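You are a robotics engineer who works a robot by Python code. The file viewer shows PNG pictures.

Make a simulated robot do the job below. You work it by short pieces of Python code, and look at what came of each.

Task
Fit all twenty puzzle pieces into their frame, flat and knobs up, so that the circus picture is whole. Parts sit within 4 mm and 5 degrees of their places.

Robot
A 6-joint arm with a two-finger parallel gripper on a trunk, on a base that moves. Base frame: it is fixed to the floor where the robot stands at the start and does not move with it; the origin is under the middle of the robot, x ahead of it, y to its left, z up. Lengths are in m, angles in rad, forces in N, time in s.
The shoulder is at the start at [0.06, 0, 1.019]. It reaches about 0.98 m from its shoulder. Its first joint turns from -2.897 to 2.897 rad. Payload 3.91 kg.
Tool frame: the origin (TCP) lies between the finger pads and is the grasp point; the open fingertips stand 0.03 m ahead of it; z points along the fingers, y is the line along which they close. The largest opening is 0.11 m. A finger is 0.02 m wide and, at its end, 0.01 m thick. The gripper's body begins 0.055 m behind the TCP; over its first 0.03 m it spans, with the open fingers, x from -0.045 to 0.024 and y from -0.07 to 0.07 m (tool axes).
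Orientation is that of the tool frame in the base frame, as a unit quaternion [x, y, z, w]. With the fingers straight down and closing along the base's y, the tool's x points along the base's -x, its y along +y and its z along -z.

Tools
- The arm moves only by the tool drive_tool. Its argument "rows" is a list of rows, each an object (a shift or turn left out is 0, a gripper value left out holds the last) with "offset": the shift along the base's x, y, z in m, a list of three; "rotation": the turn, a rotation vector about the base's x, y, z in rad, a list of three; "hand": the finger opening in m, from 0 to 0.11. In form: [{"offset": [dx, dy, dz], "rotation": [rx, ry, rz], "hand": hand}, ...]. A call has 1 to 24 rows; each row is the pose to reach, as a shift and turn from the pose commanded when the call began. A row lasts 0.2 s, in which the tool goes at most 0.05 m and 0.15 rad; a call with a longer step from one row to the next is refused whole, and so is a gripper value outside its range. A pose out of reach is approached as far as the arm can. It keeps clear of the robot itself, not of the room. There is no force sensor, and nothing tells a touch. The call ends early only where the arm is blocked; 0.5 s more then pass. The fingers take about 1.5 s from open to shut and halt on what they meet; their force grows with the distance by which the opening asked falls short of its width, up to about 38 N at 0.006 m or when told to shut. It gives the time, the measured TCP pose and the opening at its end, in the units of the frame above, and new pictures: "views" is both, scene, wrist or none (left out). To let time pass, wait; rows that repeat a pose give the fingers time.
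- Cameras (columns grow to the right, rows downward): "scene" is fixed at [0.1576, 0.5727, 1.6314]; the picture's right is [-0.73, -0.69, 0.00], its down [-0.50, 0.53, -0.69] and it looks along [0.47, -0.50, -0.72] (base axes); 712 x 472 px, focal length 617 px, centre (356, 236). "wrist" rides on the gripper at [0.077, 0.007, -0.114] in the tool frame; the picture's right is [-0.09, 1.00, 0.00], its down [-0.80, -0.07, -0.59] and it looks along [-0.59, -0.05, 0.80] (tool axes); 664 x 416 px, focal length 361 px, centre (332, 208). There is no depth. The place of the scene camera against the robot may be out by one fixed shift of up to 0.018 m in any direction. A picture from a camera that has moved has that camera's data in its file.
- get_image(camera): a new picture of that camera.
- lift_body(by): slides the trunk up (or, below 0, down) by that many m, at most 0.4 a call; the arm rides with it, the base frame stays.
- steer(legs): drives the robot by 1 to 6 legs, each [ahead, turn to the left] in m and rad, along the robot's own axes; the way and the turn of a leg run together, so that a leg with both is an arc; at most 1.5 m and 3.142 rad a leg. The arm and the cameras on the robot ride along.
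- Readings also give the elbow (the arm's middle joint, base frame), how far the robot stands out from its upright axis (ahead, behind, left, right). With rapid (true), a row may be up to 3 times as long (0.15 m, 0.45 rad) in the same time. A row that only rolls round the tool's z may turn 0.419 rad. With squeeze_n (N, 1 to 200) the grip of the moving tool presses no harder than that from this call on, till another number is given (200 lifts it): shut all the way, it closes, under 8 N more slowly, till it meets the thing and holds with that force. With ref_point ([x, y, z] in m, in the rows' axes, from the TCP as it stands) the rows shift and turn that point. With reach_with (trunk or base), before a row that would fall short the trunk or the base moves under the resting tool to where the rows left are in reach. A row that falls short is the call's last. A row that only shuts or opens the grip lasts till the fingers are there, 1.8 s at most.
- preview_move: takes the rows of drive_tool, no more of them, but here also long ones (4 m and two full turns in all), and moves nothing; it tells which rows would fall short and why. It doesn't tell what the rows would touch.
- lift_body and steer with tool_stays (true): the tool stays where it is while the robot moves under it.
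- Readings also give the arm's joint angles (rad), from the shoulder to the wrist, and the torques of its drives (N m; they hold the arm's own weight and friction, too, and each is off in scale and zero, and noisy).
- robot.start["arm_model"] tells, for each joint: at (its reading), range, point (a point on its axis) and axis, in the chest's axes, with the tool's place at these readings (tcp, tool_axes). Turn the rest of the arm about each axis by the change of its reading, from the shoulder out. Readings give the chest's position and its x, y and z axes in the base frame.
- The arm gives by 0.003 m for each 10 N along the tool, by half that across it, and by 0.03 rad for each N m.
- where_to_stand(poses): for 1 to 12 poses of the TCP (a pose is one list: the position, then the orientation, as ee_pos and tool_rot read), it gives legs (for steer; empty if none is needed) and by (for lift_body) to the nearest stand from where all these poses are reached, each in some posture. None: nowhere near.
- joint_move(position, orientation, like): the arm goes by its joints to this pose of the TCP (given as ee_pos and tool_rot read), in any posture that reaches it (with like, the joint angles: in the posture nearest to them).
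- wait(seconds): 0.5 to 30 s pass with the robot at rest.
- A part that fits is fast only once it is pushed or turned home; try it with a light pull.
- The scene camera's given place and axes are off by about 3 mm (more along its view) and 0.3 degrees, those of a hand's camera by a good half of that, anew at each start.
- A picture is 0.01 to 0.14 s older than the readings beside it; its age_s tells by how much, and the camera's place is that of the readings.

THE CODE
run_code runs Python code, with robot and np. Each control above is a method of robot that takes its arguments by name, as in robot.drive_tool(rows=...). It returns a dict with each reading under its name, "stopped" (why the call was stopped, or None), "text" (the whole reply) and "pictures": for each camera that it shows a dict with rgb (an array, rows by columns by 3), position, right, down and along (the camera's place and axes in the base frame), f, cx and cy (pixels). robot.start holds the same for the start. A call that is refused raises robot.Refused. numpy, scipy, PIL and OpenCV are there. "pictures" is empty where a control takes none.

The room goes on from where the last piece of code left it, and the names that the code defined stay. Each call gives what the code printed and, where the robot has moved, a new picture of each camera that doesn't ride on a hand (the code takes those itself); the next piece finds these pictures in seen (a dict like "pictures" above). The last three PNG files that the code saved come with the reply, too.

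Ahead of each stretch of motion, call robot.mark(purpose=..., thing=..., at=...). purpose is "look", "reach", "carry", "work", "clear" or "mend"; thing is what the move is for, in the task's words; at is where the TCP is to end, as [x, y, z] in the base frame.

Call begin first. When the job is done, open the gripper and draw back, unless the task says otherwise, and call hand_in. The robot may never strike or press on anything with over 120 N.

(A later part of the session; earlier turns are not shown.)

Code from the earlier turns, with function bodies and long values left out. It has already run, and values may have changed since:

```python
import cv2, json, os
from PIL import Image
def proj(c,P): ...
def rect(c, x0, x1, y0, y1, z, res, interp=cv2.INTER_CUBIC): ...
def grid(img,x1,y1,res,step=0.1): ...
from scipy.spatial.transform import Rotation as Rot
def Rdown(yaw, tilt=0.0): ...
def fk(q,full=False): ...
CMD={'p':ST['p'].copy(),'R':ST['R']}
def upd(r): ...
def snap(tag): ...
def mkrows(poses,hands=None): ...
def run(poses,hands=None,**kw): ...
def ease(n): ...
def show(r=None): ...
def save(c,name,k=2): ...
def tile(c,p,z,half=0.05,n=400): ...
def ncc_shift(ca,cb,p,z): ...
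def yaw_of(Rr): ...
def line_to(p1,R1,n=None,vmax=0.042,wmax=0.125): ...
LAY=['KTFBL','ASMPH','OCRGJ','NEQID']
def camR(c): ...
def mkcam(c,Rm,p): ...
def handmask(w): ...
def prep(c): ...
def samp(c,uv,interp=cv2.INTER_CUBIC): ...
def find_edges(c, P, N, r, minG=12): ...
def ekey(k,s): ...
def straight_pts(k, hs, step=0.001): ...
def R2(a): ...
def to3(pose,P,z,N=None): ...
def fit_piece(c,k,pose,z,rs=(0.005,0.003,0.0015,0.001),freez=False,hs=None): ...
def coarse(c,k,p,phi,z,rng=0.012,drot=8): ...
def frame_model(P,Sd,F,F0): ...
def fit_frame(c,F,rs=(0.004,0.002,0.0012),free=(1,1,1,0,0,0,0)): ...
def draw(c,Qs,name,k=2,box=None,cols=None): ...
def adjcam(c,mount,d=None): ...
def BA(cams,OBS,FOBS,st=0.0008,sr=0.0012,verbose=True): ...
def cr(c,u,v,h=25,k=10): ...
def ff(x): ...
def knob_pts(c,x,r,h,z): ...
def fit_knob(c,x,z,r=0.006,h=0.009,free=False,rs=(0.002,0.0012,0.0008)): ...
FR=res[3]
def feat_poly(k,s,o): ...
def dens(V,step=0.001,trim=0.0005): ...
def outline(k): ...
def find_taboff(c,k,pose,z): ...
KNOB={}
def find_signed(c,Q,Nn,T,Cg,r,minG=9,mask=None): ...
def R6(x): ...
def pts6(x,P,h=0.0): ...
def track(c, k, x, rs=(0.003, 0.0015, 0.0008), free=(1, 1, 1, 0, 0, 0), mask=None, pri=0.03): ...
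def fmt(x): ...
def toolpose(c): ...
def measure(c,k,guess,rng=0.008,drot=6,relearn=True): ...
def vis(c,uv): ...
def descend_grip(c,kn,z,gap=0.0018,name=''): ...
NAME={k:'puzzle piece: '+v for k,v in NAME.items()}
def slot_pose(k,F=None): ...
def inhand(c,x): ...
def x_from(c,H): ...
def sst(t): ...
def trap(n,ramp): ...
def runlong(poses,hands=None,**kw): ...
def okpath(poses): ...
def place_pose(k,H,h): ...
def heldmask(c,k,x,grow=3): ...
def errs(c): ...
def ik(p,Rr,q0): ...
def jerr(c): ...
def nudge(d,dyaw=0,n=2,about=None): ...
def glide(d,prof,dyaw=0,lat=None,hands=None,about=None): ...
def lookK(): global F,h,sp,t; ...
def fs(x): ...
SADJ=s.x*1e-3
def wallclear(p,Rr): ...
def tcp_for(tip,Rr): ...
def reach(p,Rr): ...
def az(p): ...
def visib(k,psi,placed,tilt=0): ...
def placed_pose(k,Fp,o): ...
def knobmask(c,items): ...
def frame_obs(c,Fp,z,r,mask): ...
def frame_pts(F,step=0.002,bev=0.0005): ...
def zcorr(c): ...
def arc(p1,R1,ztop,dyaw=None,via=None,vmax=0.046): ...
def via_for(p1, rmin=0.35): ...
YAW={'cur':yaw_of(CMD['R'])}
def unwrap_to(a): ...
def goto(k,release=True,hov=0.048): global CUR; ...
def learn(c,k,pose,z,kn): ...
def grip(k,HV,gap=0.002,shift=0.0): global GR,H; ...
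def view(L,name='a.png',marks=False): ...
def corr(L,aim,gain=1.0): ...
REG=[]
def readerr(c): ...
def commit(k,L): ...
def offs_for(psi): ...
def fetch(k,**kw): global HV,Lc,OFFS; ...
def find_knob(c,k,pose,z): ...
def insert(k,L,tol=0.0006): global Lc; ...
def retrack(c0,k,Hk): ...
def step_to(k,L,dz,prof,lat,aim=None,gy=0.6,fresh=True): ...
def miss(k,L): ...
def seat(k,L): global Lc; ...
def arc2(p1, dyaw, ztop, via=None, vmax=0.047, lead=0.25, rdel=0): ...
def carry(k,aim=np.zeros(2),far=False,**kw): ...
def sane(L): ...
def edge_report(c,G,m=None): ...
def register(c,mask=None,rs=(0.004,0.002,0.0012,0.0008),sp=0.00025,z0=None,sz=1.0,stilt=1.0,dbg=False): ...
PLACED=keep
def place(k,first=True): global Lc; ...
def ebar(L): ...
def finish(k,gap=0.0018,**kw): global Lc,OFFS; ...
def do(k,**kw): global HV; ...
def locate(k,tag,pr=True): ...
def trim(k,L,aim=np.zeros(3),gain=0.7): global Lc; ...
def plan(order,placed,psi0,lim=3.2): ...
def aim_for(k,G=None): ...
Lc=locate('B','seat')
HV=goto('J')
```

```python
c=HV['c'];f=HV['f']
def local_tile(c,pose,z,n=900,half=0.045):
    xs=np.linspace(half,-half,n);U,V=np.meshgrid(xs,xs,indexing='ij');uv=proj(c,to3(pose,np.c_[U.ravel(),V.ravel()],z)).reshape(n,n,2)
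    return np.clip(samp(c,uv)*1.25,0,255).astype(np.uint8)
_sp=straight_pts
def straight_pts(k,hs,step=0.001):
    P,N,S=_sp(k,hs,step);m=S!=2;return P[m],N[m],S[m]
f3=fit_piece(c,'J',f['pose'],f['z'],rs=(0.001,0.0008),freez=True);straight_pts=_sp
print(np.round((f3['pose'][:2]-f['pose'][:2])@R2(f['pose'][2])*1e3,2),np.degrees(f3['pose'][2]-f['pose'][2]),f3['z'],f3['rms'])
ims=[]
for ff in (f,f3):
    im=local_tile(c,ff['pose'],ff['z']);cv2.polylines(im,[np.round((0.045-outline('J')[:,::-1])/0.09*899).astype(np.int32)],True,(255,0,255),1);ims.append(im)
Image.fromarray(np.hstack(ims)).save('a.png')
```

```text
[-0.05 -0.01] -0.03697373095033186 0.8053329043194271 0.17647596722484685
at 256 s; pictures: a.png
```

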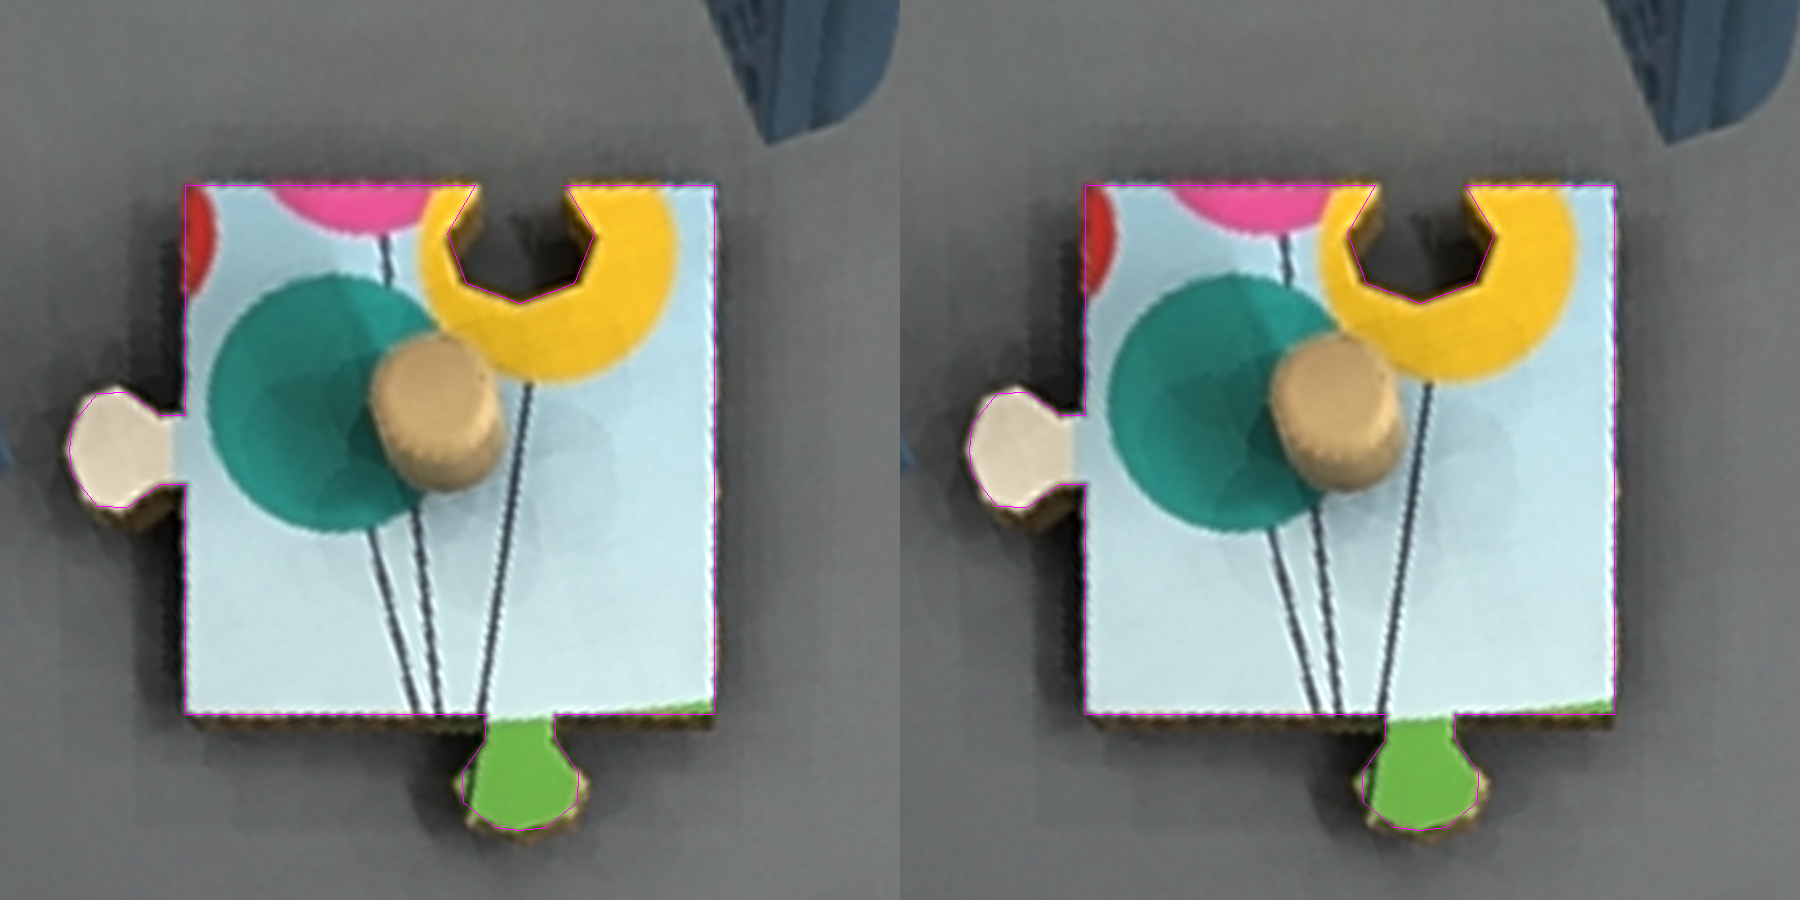

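```python
print(finish('J'))
```

```text
grip J w 0.0109 descent [ -2.5  -0.8 -47.3] knob-tip [ 0.2 -1.3 -4. ] turned 0.40 tilt [ 0.1 -0.1] fit 0.21 n 223/236
  fk-cmd [1.7 1.6 1.7] ee-cmd [1.6 0.9 2.2] cam-cmd [2.9 0.1 1. ]
carry J 18 rows, turn 111, wall clearance 0.044, reach 0.367..0.626
over J: U -0.16 V -0.04 phi -0.29 dz 10.83 | tilt -0.1 -0.1 slip [ 0.2  0.1 -0.7  0. ] fit 0.26 n211 | inl 0.94 | e [ 0.6 -2.2 -0.4] {'H': ([0.34, 0.9, 0.03], 32), 'G': ([0.3, 0.69, 0.35], 238)} tq2 -15.18
   step [ 0.3   0.45 -2.63]
low J: U 0.62 V 1.55 phi -0.33 dz 8.05 | tilt -0.2 0.0 slip [ 0.2  0.  -0.6 -0. ] fit 0.26 n212 | inl 0.94 | e [ 0.6 -0.9 -0.5] {'H': ([0.36, 0.86, 0.01], 35), 'G': ([0.32, 0.67, 0.4], 233)} tq2 -15.33
   step [ 0.08 -0.78 -3.61]
in J: U 0.17 V 0.08 phi 0.49 dz 5.74 | tilt -0.3 -0.3 slip [ 0.2  0.1 -0.6  0.3] fit 0.26 n209 | inl 0.94 | e [ 0.6 -1.7  0.8] {'H': ([0.36, 0.92, 0.01], 25), 'G': ([0.32, 0.7, 0.35], 243)} tq2 -14.85
   step [-0.08 -0.04 -5.86]
seat J: U 0.31 V -0.08 phi 1.04 dz -0.28 | tilt 0.3 0.4 slip [ 0.   0.  -0.1  0.8] fit 0.23 n220 | inl 0.94 | e [ 0.9 -1.8  0.6] {'H': ([0.41, 0.83, -0.01], 20), 'G': ([0.02, 0.3, 0.02], 242)} tq2 -14.2
placed {'K': [0.29, 0.04, 0.5], 'T': [0.25, 0.27, 0.19], 'S': [0.61, 0.17, -0.31], 'A': [0.53, 0.08, -0.6], 'O': [0.3, 0.56, -0.22], 'C': [0.49, 0.88, -0.06], 'N': [-0.09, 0.23, 0.22], 'E': [0.14, 0.23, 0.13], 'Q': [0.2, 0.45, 0.63], 'M': [-0.44, 0.28, -0.49], 'R': [-0.09, 0.97, -0.18], 'F': [0.38, 0.34, 0.05], 'P': [0.12, 0.83, 0.18], 'B': [0.25, 0.71, -0.33], 'L': [0.26, 0.72, -0.03], 'H': [0.48, 0.76, -0.05], 'G': [0.02, 0.3, 0.02], 'J': [0.31, -0.08, 1.04]}
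True
at 266 s; pictures: scene, a.png
```

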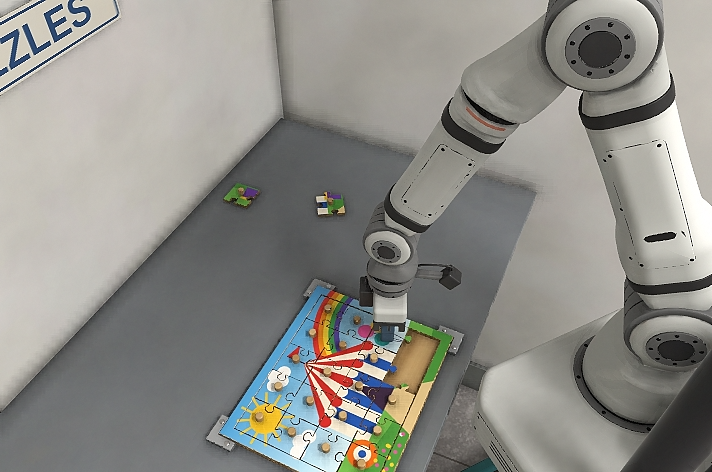

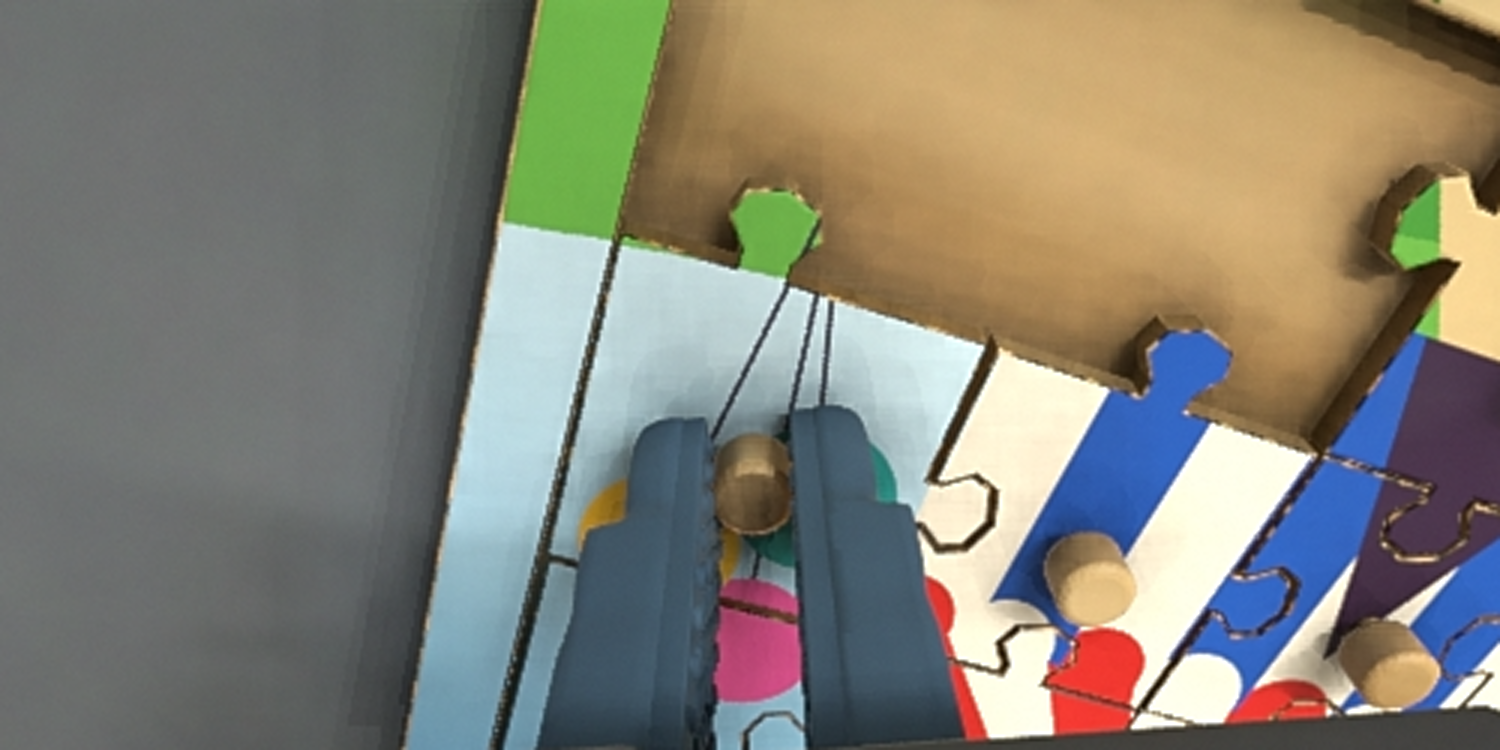

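```python
d,dy=corr(Lc,np.array([0.0003,0.0005,0.0]),0.6);d[2]=0.0004;PLACED.pop('J');REG[:]=[q for q in REG if q[0]!='J']
glide(d,[0.7,1.0],dyaw=dy*0.85,about=Lc['about']);Lc=locate('J','trim');commit('J',Lc)
```

```text
trim J: U 0.14 V 0.37 phi 0.88 dz -0.31 | tilt 0.3 0.2 slip [-0.  -0.  -0.   1.7] fit 0.22 n225 | inl 0.93 | e [ 0.6 -1.7  0.2] {'H': ([0.41, 0.91, -0.01], 20), 'G': ([0.05, 0.23, -0.07], 239)} tq2 -14.25
placed {'K': [0.29, 0.04, 0.5], 'T': [0.25, 0.27, 0.19], 'S': [0.61, 0.17, -0.31], 'A': [0.53, 0.08, -0.6], 'O': [0.3, 0.56, -0.22], 'C': [0.52, 0.84, -0.09], 'N': [-0.09, 0.23, 0.22], 'E': [0.14, 0.23, 0.13], 'Q': [0.25, 0.41, 0.63], 'M': [-0.44, 0.28, -0.49], 'R': [-0.05, 0.96, -0.14], 'F': [0.38, 0.34, 0.05], 'P': [0.19, 0.93, 0.31], 'B': [0.25, 0.71, -0.33], 'L': [0.26, 0.72, -0.03], 'H': [0.48, 0.76, -0.05], 'G': [0.05, 0.23, -0.07], 'J': [0.14, 0.37, 0.88]}
at 267 s; pictures: scene
```

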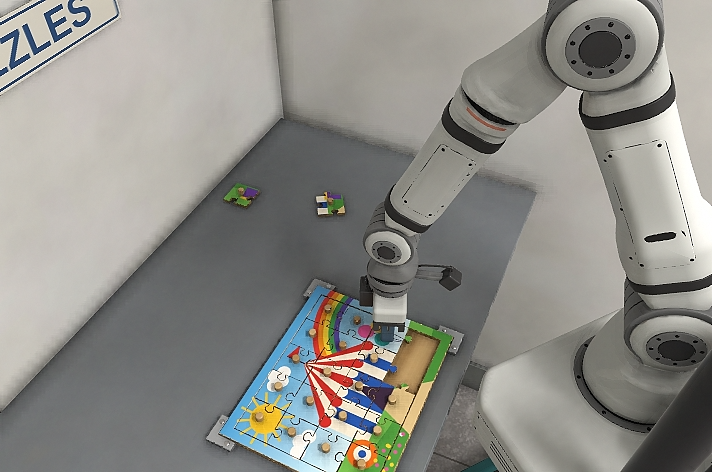

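```python
print(do('I'))
```

```text
to I 13 rows, wall clearance 0.143
  fk-cmd [ 0.6 -0.1 -0.4] ee-cmd [ 0.8 -1.4  0.1] cam-cmd [ 0.7 -1.3 -1. ]
I pose [810.6 -33.7] 50.25 z 803.71 [33, 16, 43, 27] rms 0.19 knob local [ 1.5 -0.1] e 0.15 34
  vs map [-1.3  1.4 -0.2]
grip I w 0.0105 descent [ -1.6   3.5 -48.8] knob-tip [-0.9 -1.  -2.2] turned -0.61 tilt [-0.3  0.1] fit 0.21 n 159/184
  fk-cmd [2.4 0.3 1. ] ee-cmd [1.7 0.2 1.3] cam-cmd [ 2.3 -1.  -0. ]
carry I 16 rows, turn -31, wall clearance 0.148, reach 0.329..0.619
over I: U 0.43 V 0.13 phi 0.32 dz 10.17 | tilt -0.2 0.1 slip [ 0.1  0.1 -0.2  0. ] fit 0.19 n152 | inl 0.94 | e [ 0.7 -0.9 -1. ] {'Q': ([0.03, 0.59, 0.4], 218), 'G': ([0.05, 0.27, -0.07], 17)} tq2 -14.25
   step [-0.32  0.05 -2.26]
low I: U -0.26 V -0.27 phi -0.19 dz 8.44 | tilt -0.2 0.2 slip [ 0.2  0.1 -0.3  0. ] fit 0.22 n153 | inl 0.93 | e [ 0.5 -1.6 -0.5] {'Q': ([0.04, 0.58, 0.41], 221), 'G': ([-0.02, 0.3, -0.0], 21)} tq2 -13.65
   step [ 0.14  0.46 -3.99]
in I: U 0.02 V -0.14 phi 0.09 dz 3.51 | tilt 0.2 -0.4 slip [ 0.1  0.  -0.1  0.3] fit 0.19 n145 | inl 0.94 | e [ 0.6 -1.8 -1.4] {'Q': ([0.01, 0.54, 0.37], 222), 'G': ([-0.08, 0.32, 0.04], 21)} tq2 -13.37
   step [-0.04  0.   -4.77]
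seat I: U -0.03 V 0.50 phi 0.13 dz -0.48 | tilt 0.3 -0.0 slip [ 0.   0.  -0.2  0.3] fit 0.21 n147 | inl 0.93 | e [ 0.5 -1.2 -0.7] {'Q': ([0.01, 0.54, 0.37], 221), 'G': ([-0.04, 0.29, 0.0], 18)} tq2 -12.48
placed {'K': [0.29, 0.04, 0.5], 'T': [0.25, 0.27, 0.19], 'S': [0.61, 0.17, -0.31], 'A': [0.55, 0.27, -0.69], 'O': [0.4, 0.46, -0.2], 'C': [0.42, 0.87, -0.1], 'N': [0.06, 0.24, 0.29], 'E': [0.04, 0.35, 0.02], 'Q': [0.01, 0.54, 0.37], 'M': [-0.44, 0.28, -0.49], 'R': [-0.17, 0.97, -0.31], 'F': [0.38, 0.34, 0.05], 'P': [0.19, 0.93, 0.31], 'B': [0.25, 0.71, -0.33], 'L': [0.26, 0.72, -0.03], 'H': [0.48, 0.76, -0.05], 'G': [0.05, 0.23, -0.07], 'J': [-0.45, 0.28, 0.81], 'I': [-0.03, 0.5, 0.13]}
True
at 280 s; pictures: scene, hover.png, a.png
```

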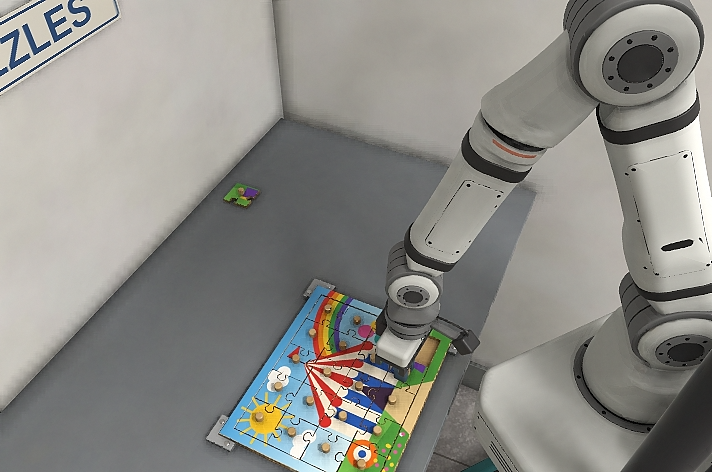

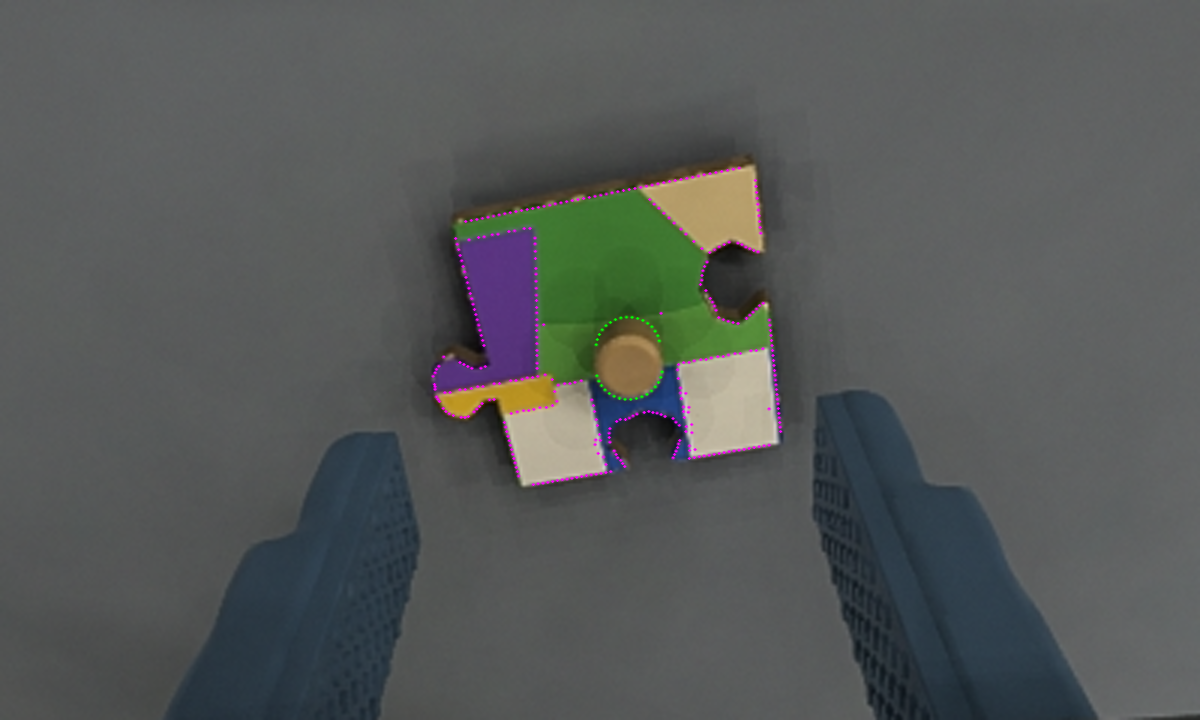

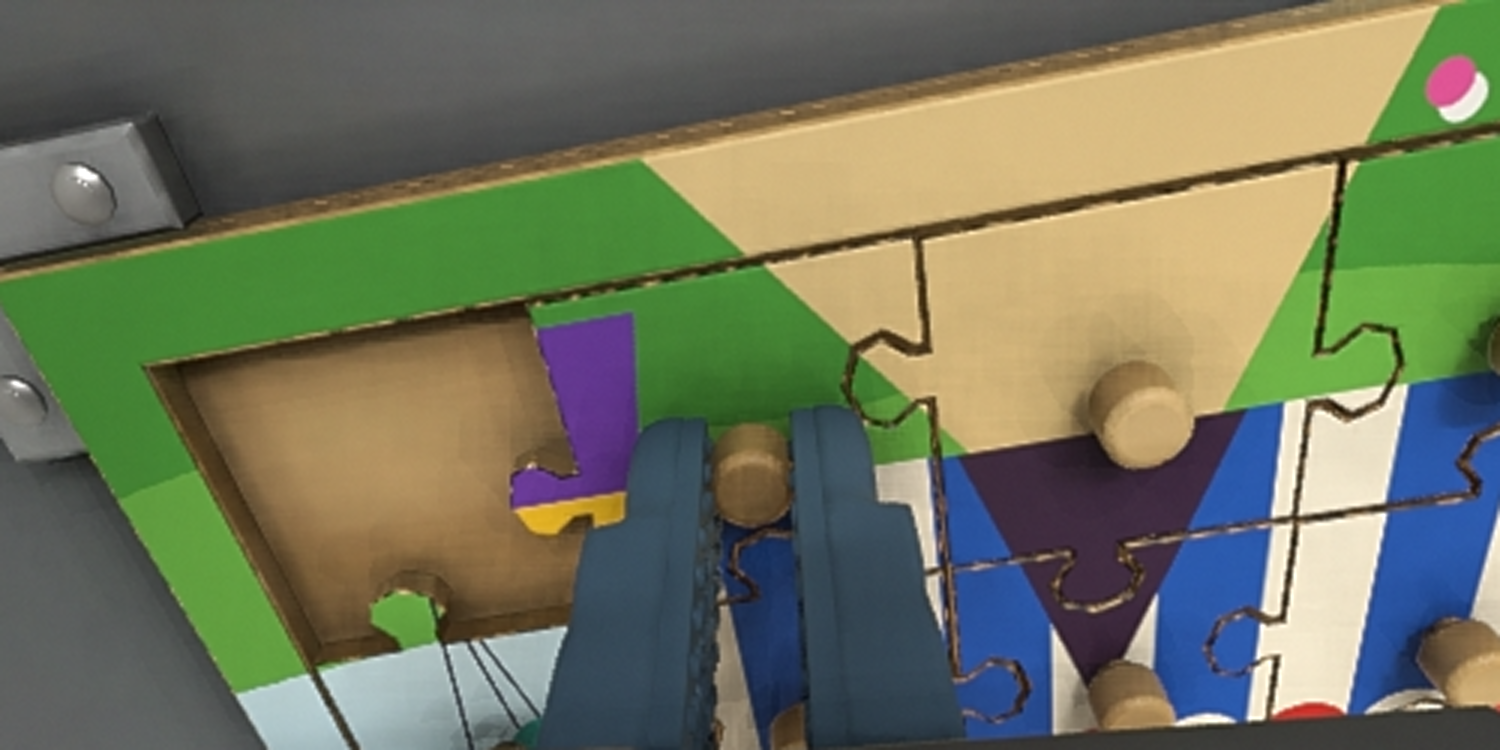

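```python
print(do('D',gap=0.0014))
```

```text
to D 16 rows, wall clearance 0.042
  fk-cmd [ 1.9  2.  -1.2] ee-cmd [ 3.5  0.9 -0. ] cam-cmd [ 3.6  0.  -1.5]
D pose [962.   66.9] 109.67 z 804.05 [30, 27, 39, 49] rms 0.23 knob local [-0.1 -2.3] e 0.13 34
  vs map [ 0.8 -0.8  0.4]
grip D w 0.0107 descent [  6.6   2.8 -46.4] knob-tip [ 1.6  0.2 -3.5] turned 0.19 tilt [-0.1  0.3] fit 0.27 n 127/164
  fk-cmd [ 1.8 -0.5 -0.1] ee-cmd [ 1.4 -2.   1.3] cam-cmd [ 0.6 -0.3 -1. ]
carry D 18 rows, turn -92, wall clearance 0.036, reach 0.321..0.735
over D: U 0.33 V 0.46 phi 0.20 dz 11.03 | tilt 0.5 0.4 slip [ 0.1 -0.4 -0.5  0.2] fit 0.29 n125 | inl 0.95 | e [ 2.4  1.1 -0.2] {'J': ([-0.18, 0.32, 0.81], 351), 'I': ([-0.12, 0.17, 0.27], 147)} tq2 -13.08
   step [-0.1  -0.32 -2.74]
low D: U -0.53 V 0.15 phi 0.23 dz 7.95 | tilt 0.3 0.2 slip [ 0.1 -0.4 -0.6  0.2] fit 0.31 n127 | inl 0.95 | e [ 1.7  0.9 -0.5] {'J': ([-0.24, 0.38, 0.82], 357), 'I': ([-0.13, 0.23, 0.23], 142)} tq2 -13.91
   step [ 0.31  0.14 -3.51]
in D: U 0.30 V 0.44 phi 0.38 dz 4.24 | tilt 0.4 0.2 slip [ 0.1 -0.3 -0.5  0.2] fit 0.26 n134 | inl 0.95 | e [ 2.1  1.1 -0.7] {'J': ([0.16, 0.53, 0.39], 355), 'I': ([-0.08, 0.35, 0.46], 141)} tq2 -13.53
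   step [-0.01 -0.13 -5.12]
seat D: U 0.30 V 0.42 phi 0.26 dz -0.19 | tilt 0.3 -0.1 slip [ 0.  -0.1 -0.3  0.2] fit 0.28 n147 | inl 0.94 | e [ 2.2  1.2 -0. ] {'J': ([0.13, 0.54, 0.41], 354), 'I': ([-0.08, 0.35, 0.44], 136)} tq2 -13.85
placed {'K': [0.29, 0.04, 0.5], 'T': [0.25, 0.27, 0.19], 'S': [0.61, 0.17, -0.31], 'A': [0.55, 0.27, -0.69], 'O': [0.4, 0.46, -0.2], 'C': [0.42, 0.87, -0.1], 'N': [0.06, 0.24, 0.29], 'E': [0.04, 0.35, 0.02], 'Q': [0.01, 0.54, 0.37], 'M': [-0.44, 0.28, -0.49], 'R': [-0.17, 0.97, -0.31], 'F': [0.38, 0.34, 0.05], 'P': [0.13, 0.8, 0.09], 'B': [0.25, 0.71, -0.33], 'L': [0.36, 0.82, -0.11], 'H': [0.54, 0.76, 0.15], 'G': [-0.08, 0.29, -0.41], 'J': [0.13, 0.54, 0.41], 'I': [-0.08, 0.35, 0.44], 'D': [0.3, 0.42, 0.26]}
True
at 295 s; pictures: scene, hover.png, a.png
```

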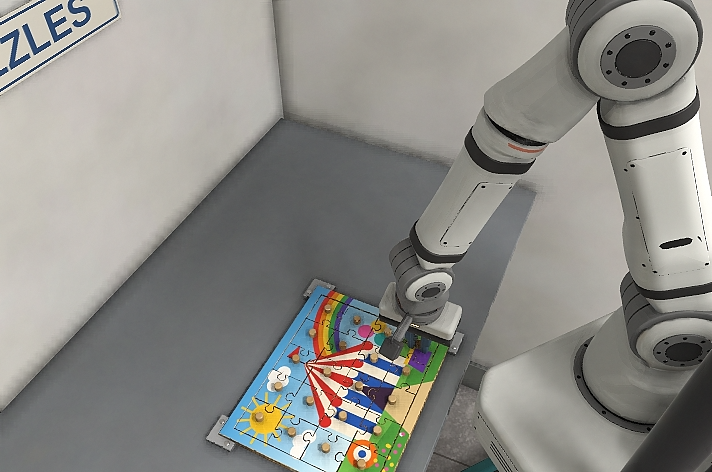

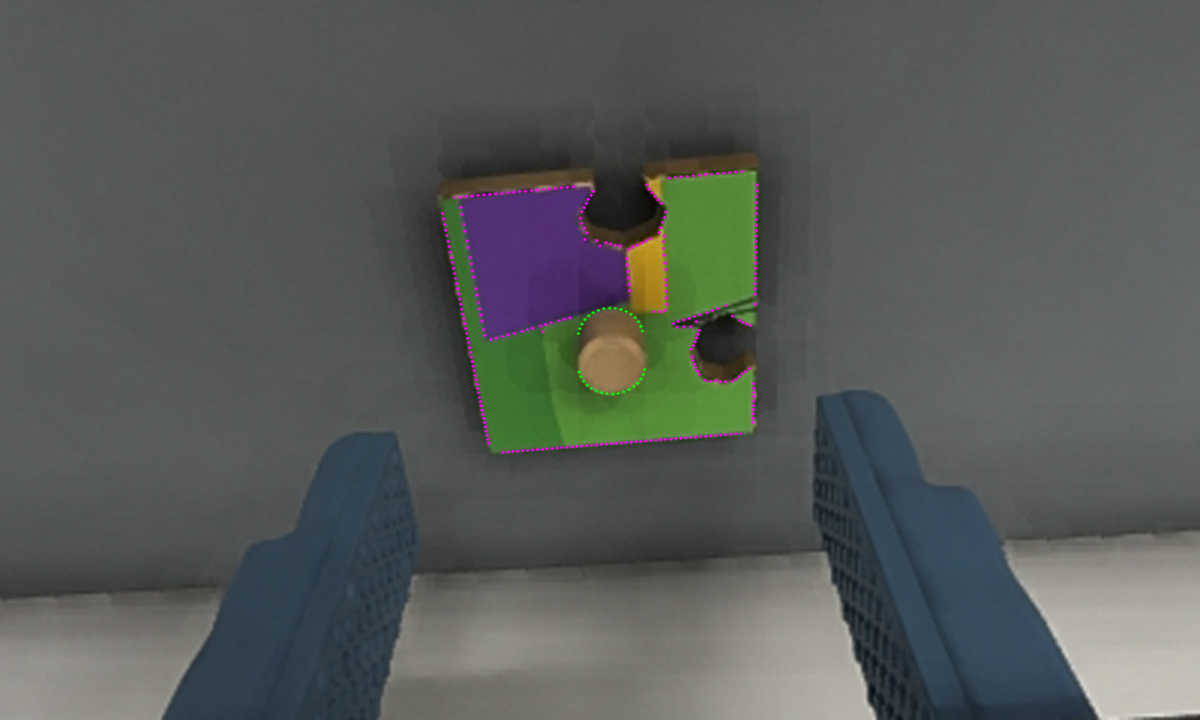

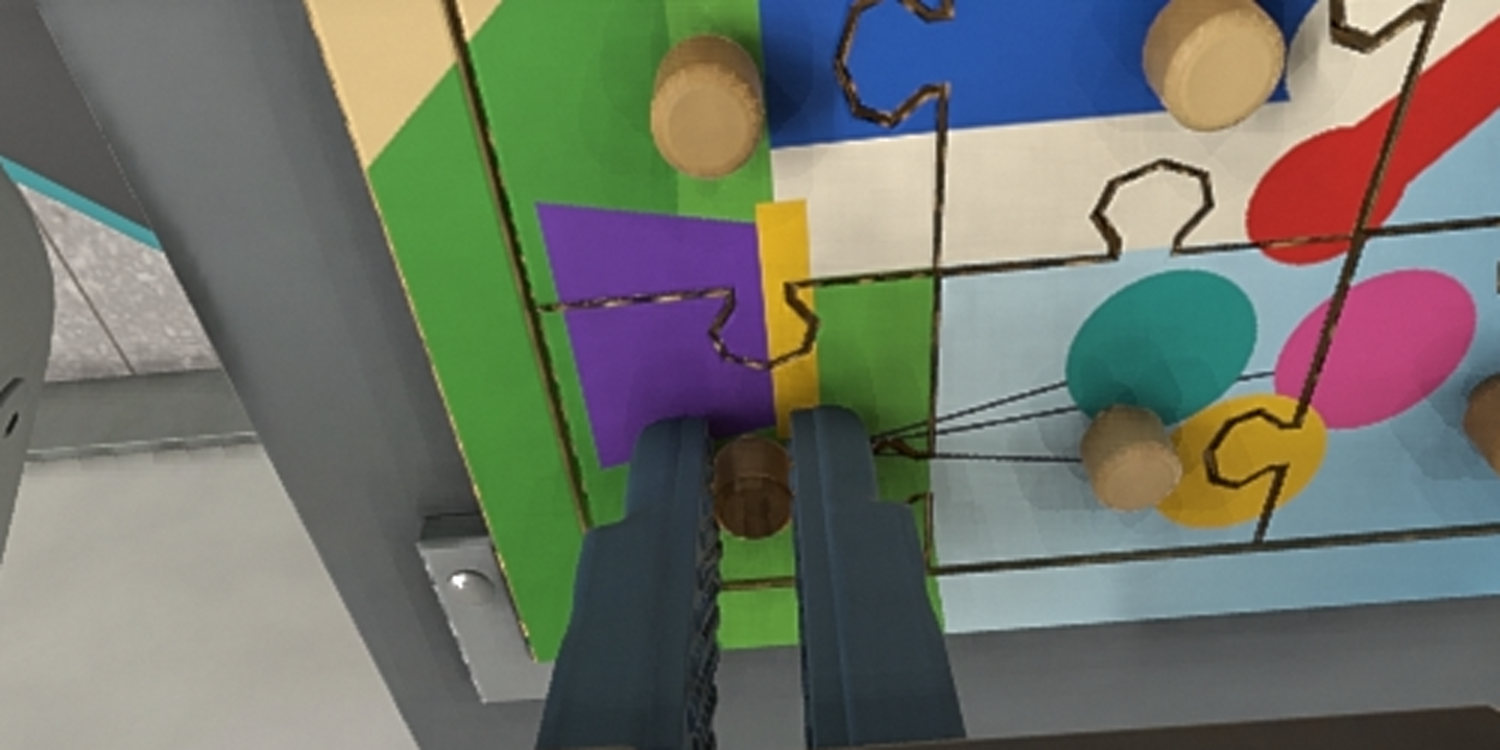

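```python
p1=np.array([0.52,0.03,1.0]);R1=Rdown(YAW['cur']+0.3);p0=CMD['p'].copy();R0=CMD['R'];rv=(R1*R0.inv()).as_rotvec();n=8
sz=ease(n);sl=np.r_[0,0.03,0.14,0.32,0.54,0.76,0.92,1]
poses=[(p0+(p1-p0)*[b,b,a],Rot.from_rotvec(rv*b)*R0) for a,b in zip(sz,sl)]
if okpath(poses):
    robot.mark(purpose='clear',thing=NAME['D'],at=[float(v) for v in p1])
    run([(CMD['p'].copy(),CMD['R'])],[0.024]);r=run(poses,[0.026,0.04]+[0.11]*6);show()
    SF=adjcam(prep(dict(robot.get_image(camera='scene')['pictures']['scene'])),np.zeros(6),SADJ)
    xs=np.linspace(0.135,-0.135,1080);ys=np.linspace(0.165,-0.165,1320);U,V=np.meshgrid(xs,ys,indexing='ij')
    uv=proj(SF,to3(FR['pose'],np.c_[U.ravel(),V.ravel()],FR['z'])).reshape(1080,1320,2).astype(np.float32)
    Image.fromarray(cv2.remap(SF['rgb'],uv[...,0],uv[...,1],cv2.INTER_LANCZOS4)).save('a.png')
    SF['mask'][-2:]=1
    Fs,o=fit_frame(SF,FR,rs=(0.003,0.002,0.0015));print('frame',np.round((Fs['pose']-FR['pose'])*[1e3,1e3,57.3],2))
    km=knobmask(SF,[(p[:2]+R2(p[2])@KNOB[k],FR['z']) for k in PLACED for p in [placed_pose(k,Fs['pose'],PLACED[k])]])
    for row in LAY:
        s_=''
        for k in row:
            sp=placed_pose(k,Fs['pose'],np.zeros(3));t=track(SF,k,np.r_[sp,FR['z']],rs=(0.002,0.0015,0.0015),mask=km)
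            s_+='%s U%+.1f V%+.1f r%+.1f n%d | '%(k,*((t['x'][:2]-sp[:2])@R2(sp[2])*1e3),np.degrees(t['x'][2]-sp[2]),t['n'])
        print(s_)
```

```text
t 297.4 ee [0.5206, 0.0303, 0.9995] err mm [ 0.6  0.3 -0.5] rot err deg [-0.1  -0.2   0.11] w 0.1103 q [-0.567, -0.021, 0.0, 2.306, -0.003, 0.853, 1.161]
frame [-0.21  0.39  0.02]
K U+0.8 V-0.1 r+0.4 n336 | T U+0.9 V-0.2 r+0.1 n307 | F U+0.7 V+0.3 r-0.2 n266 | B U+0.4 V+0.7 r-0.5 n297 | L U+0.3 V+0.7 r-0.1 n310 | 
A U+1.0 V+0.2 r-0.7 n325 | S U+0.8 V+0.1 r-0.4 n282 | M U+0.2 V+0.3 r-0.2 n408 | P U+0.4 V+0.7 r-0.2 n344 | H U+0.7 V+0.7 r+0.2 n264 | 
O U+0.9 V+0.5 r-0.2 n234 | C U+1.0 V+0.8 r-0.1 n313 | R U+0.3 V+1.0 r-0.3 n282 | G U+0.3 V+0.0 r-0.4 n274 | J U+0.4 V+0.5 r+0.3 n376 | 
N U+0.6 V+0.4 r+0.3 n251 | E U+0.5 V+0.3 r-0.1 n290 | Q U+0.6 V+0.6 r+0.3 n269 | I U+0.4 V+0.3 r+0.3 n283 | D U+0.3 V+0.7 r-0.3 n239 |
at 297 s; pictures: scene, a.png
```

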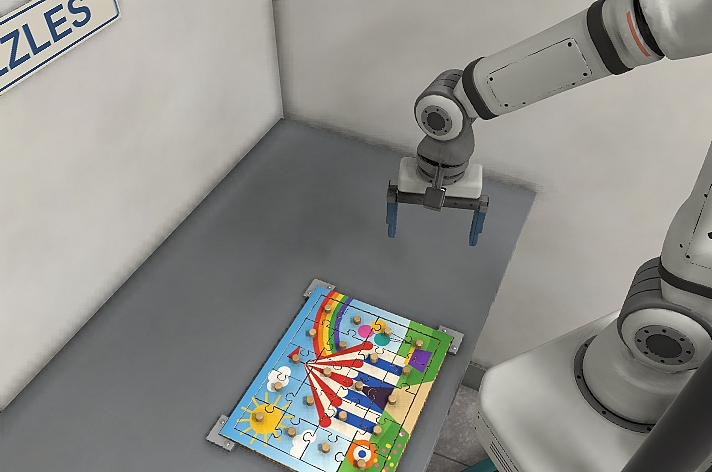

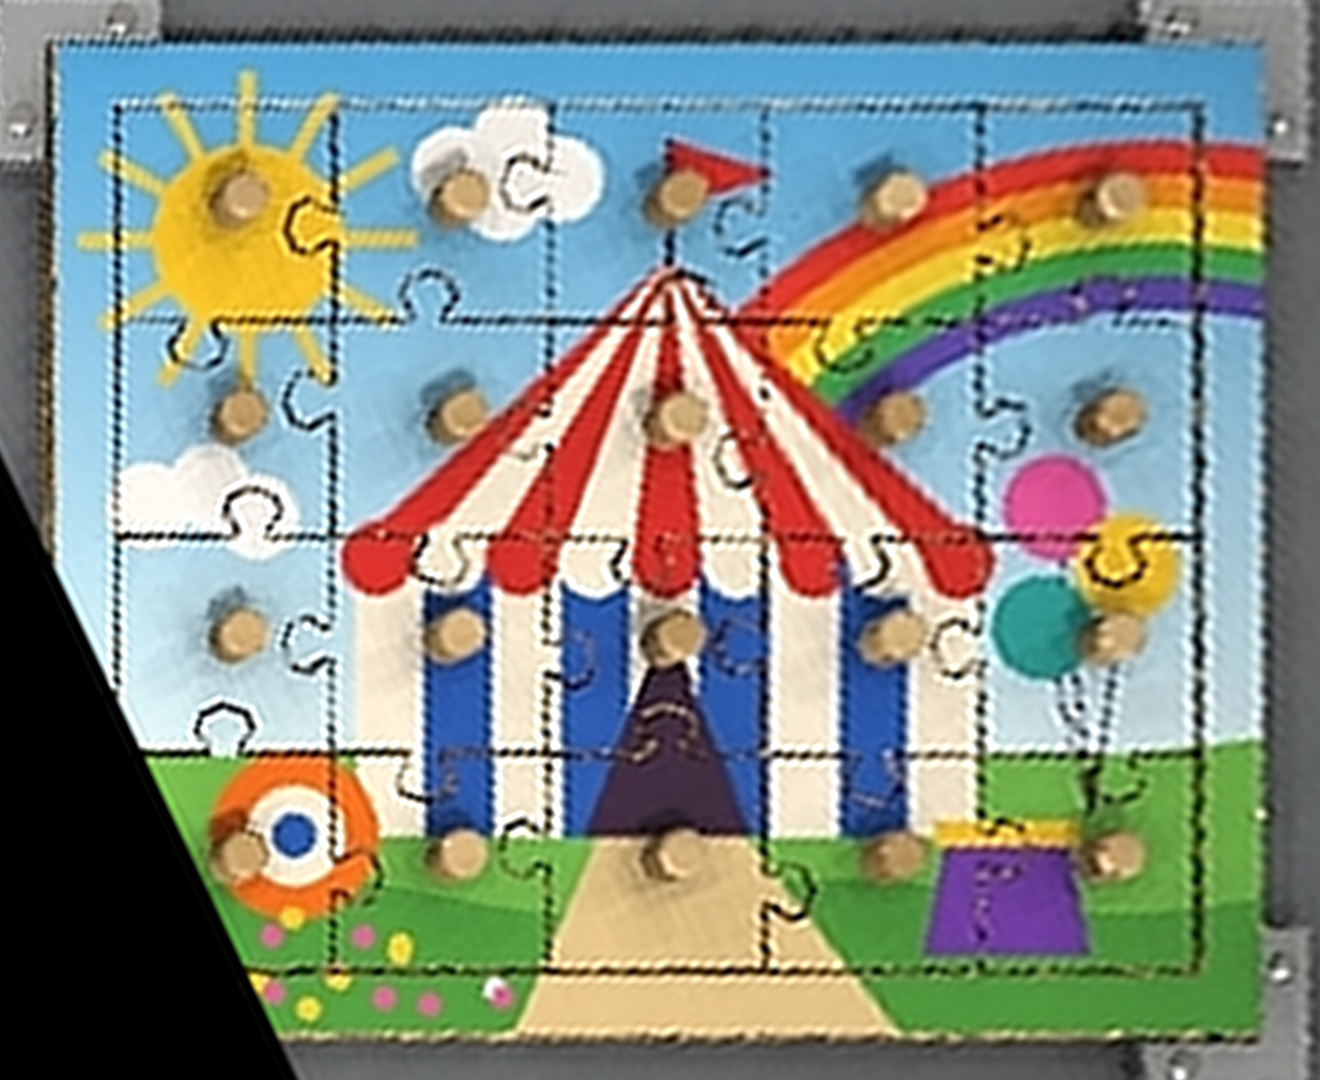

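Request:
hand_in()

```text
Handed in.
```

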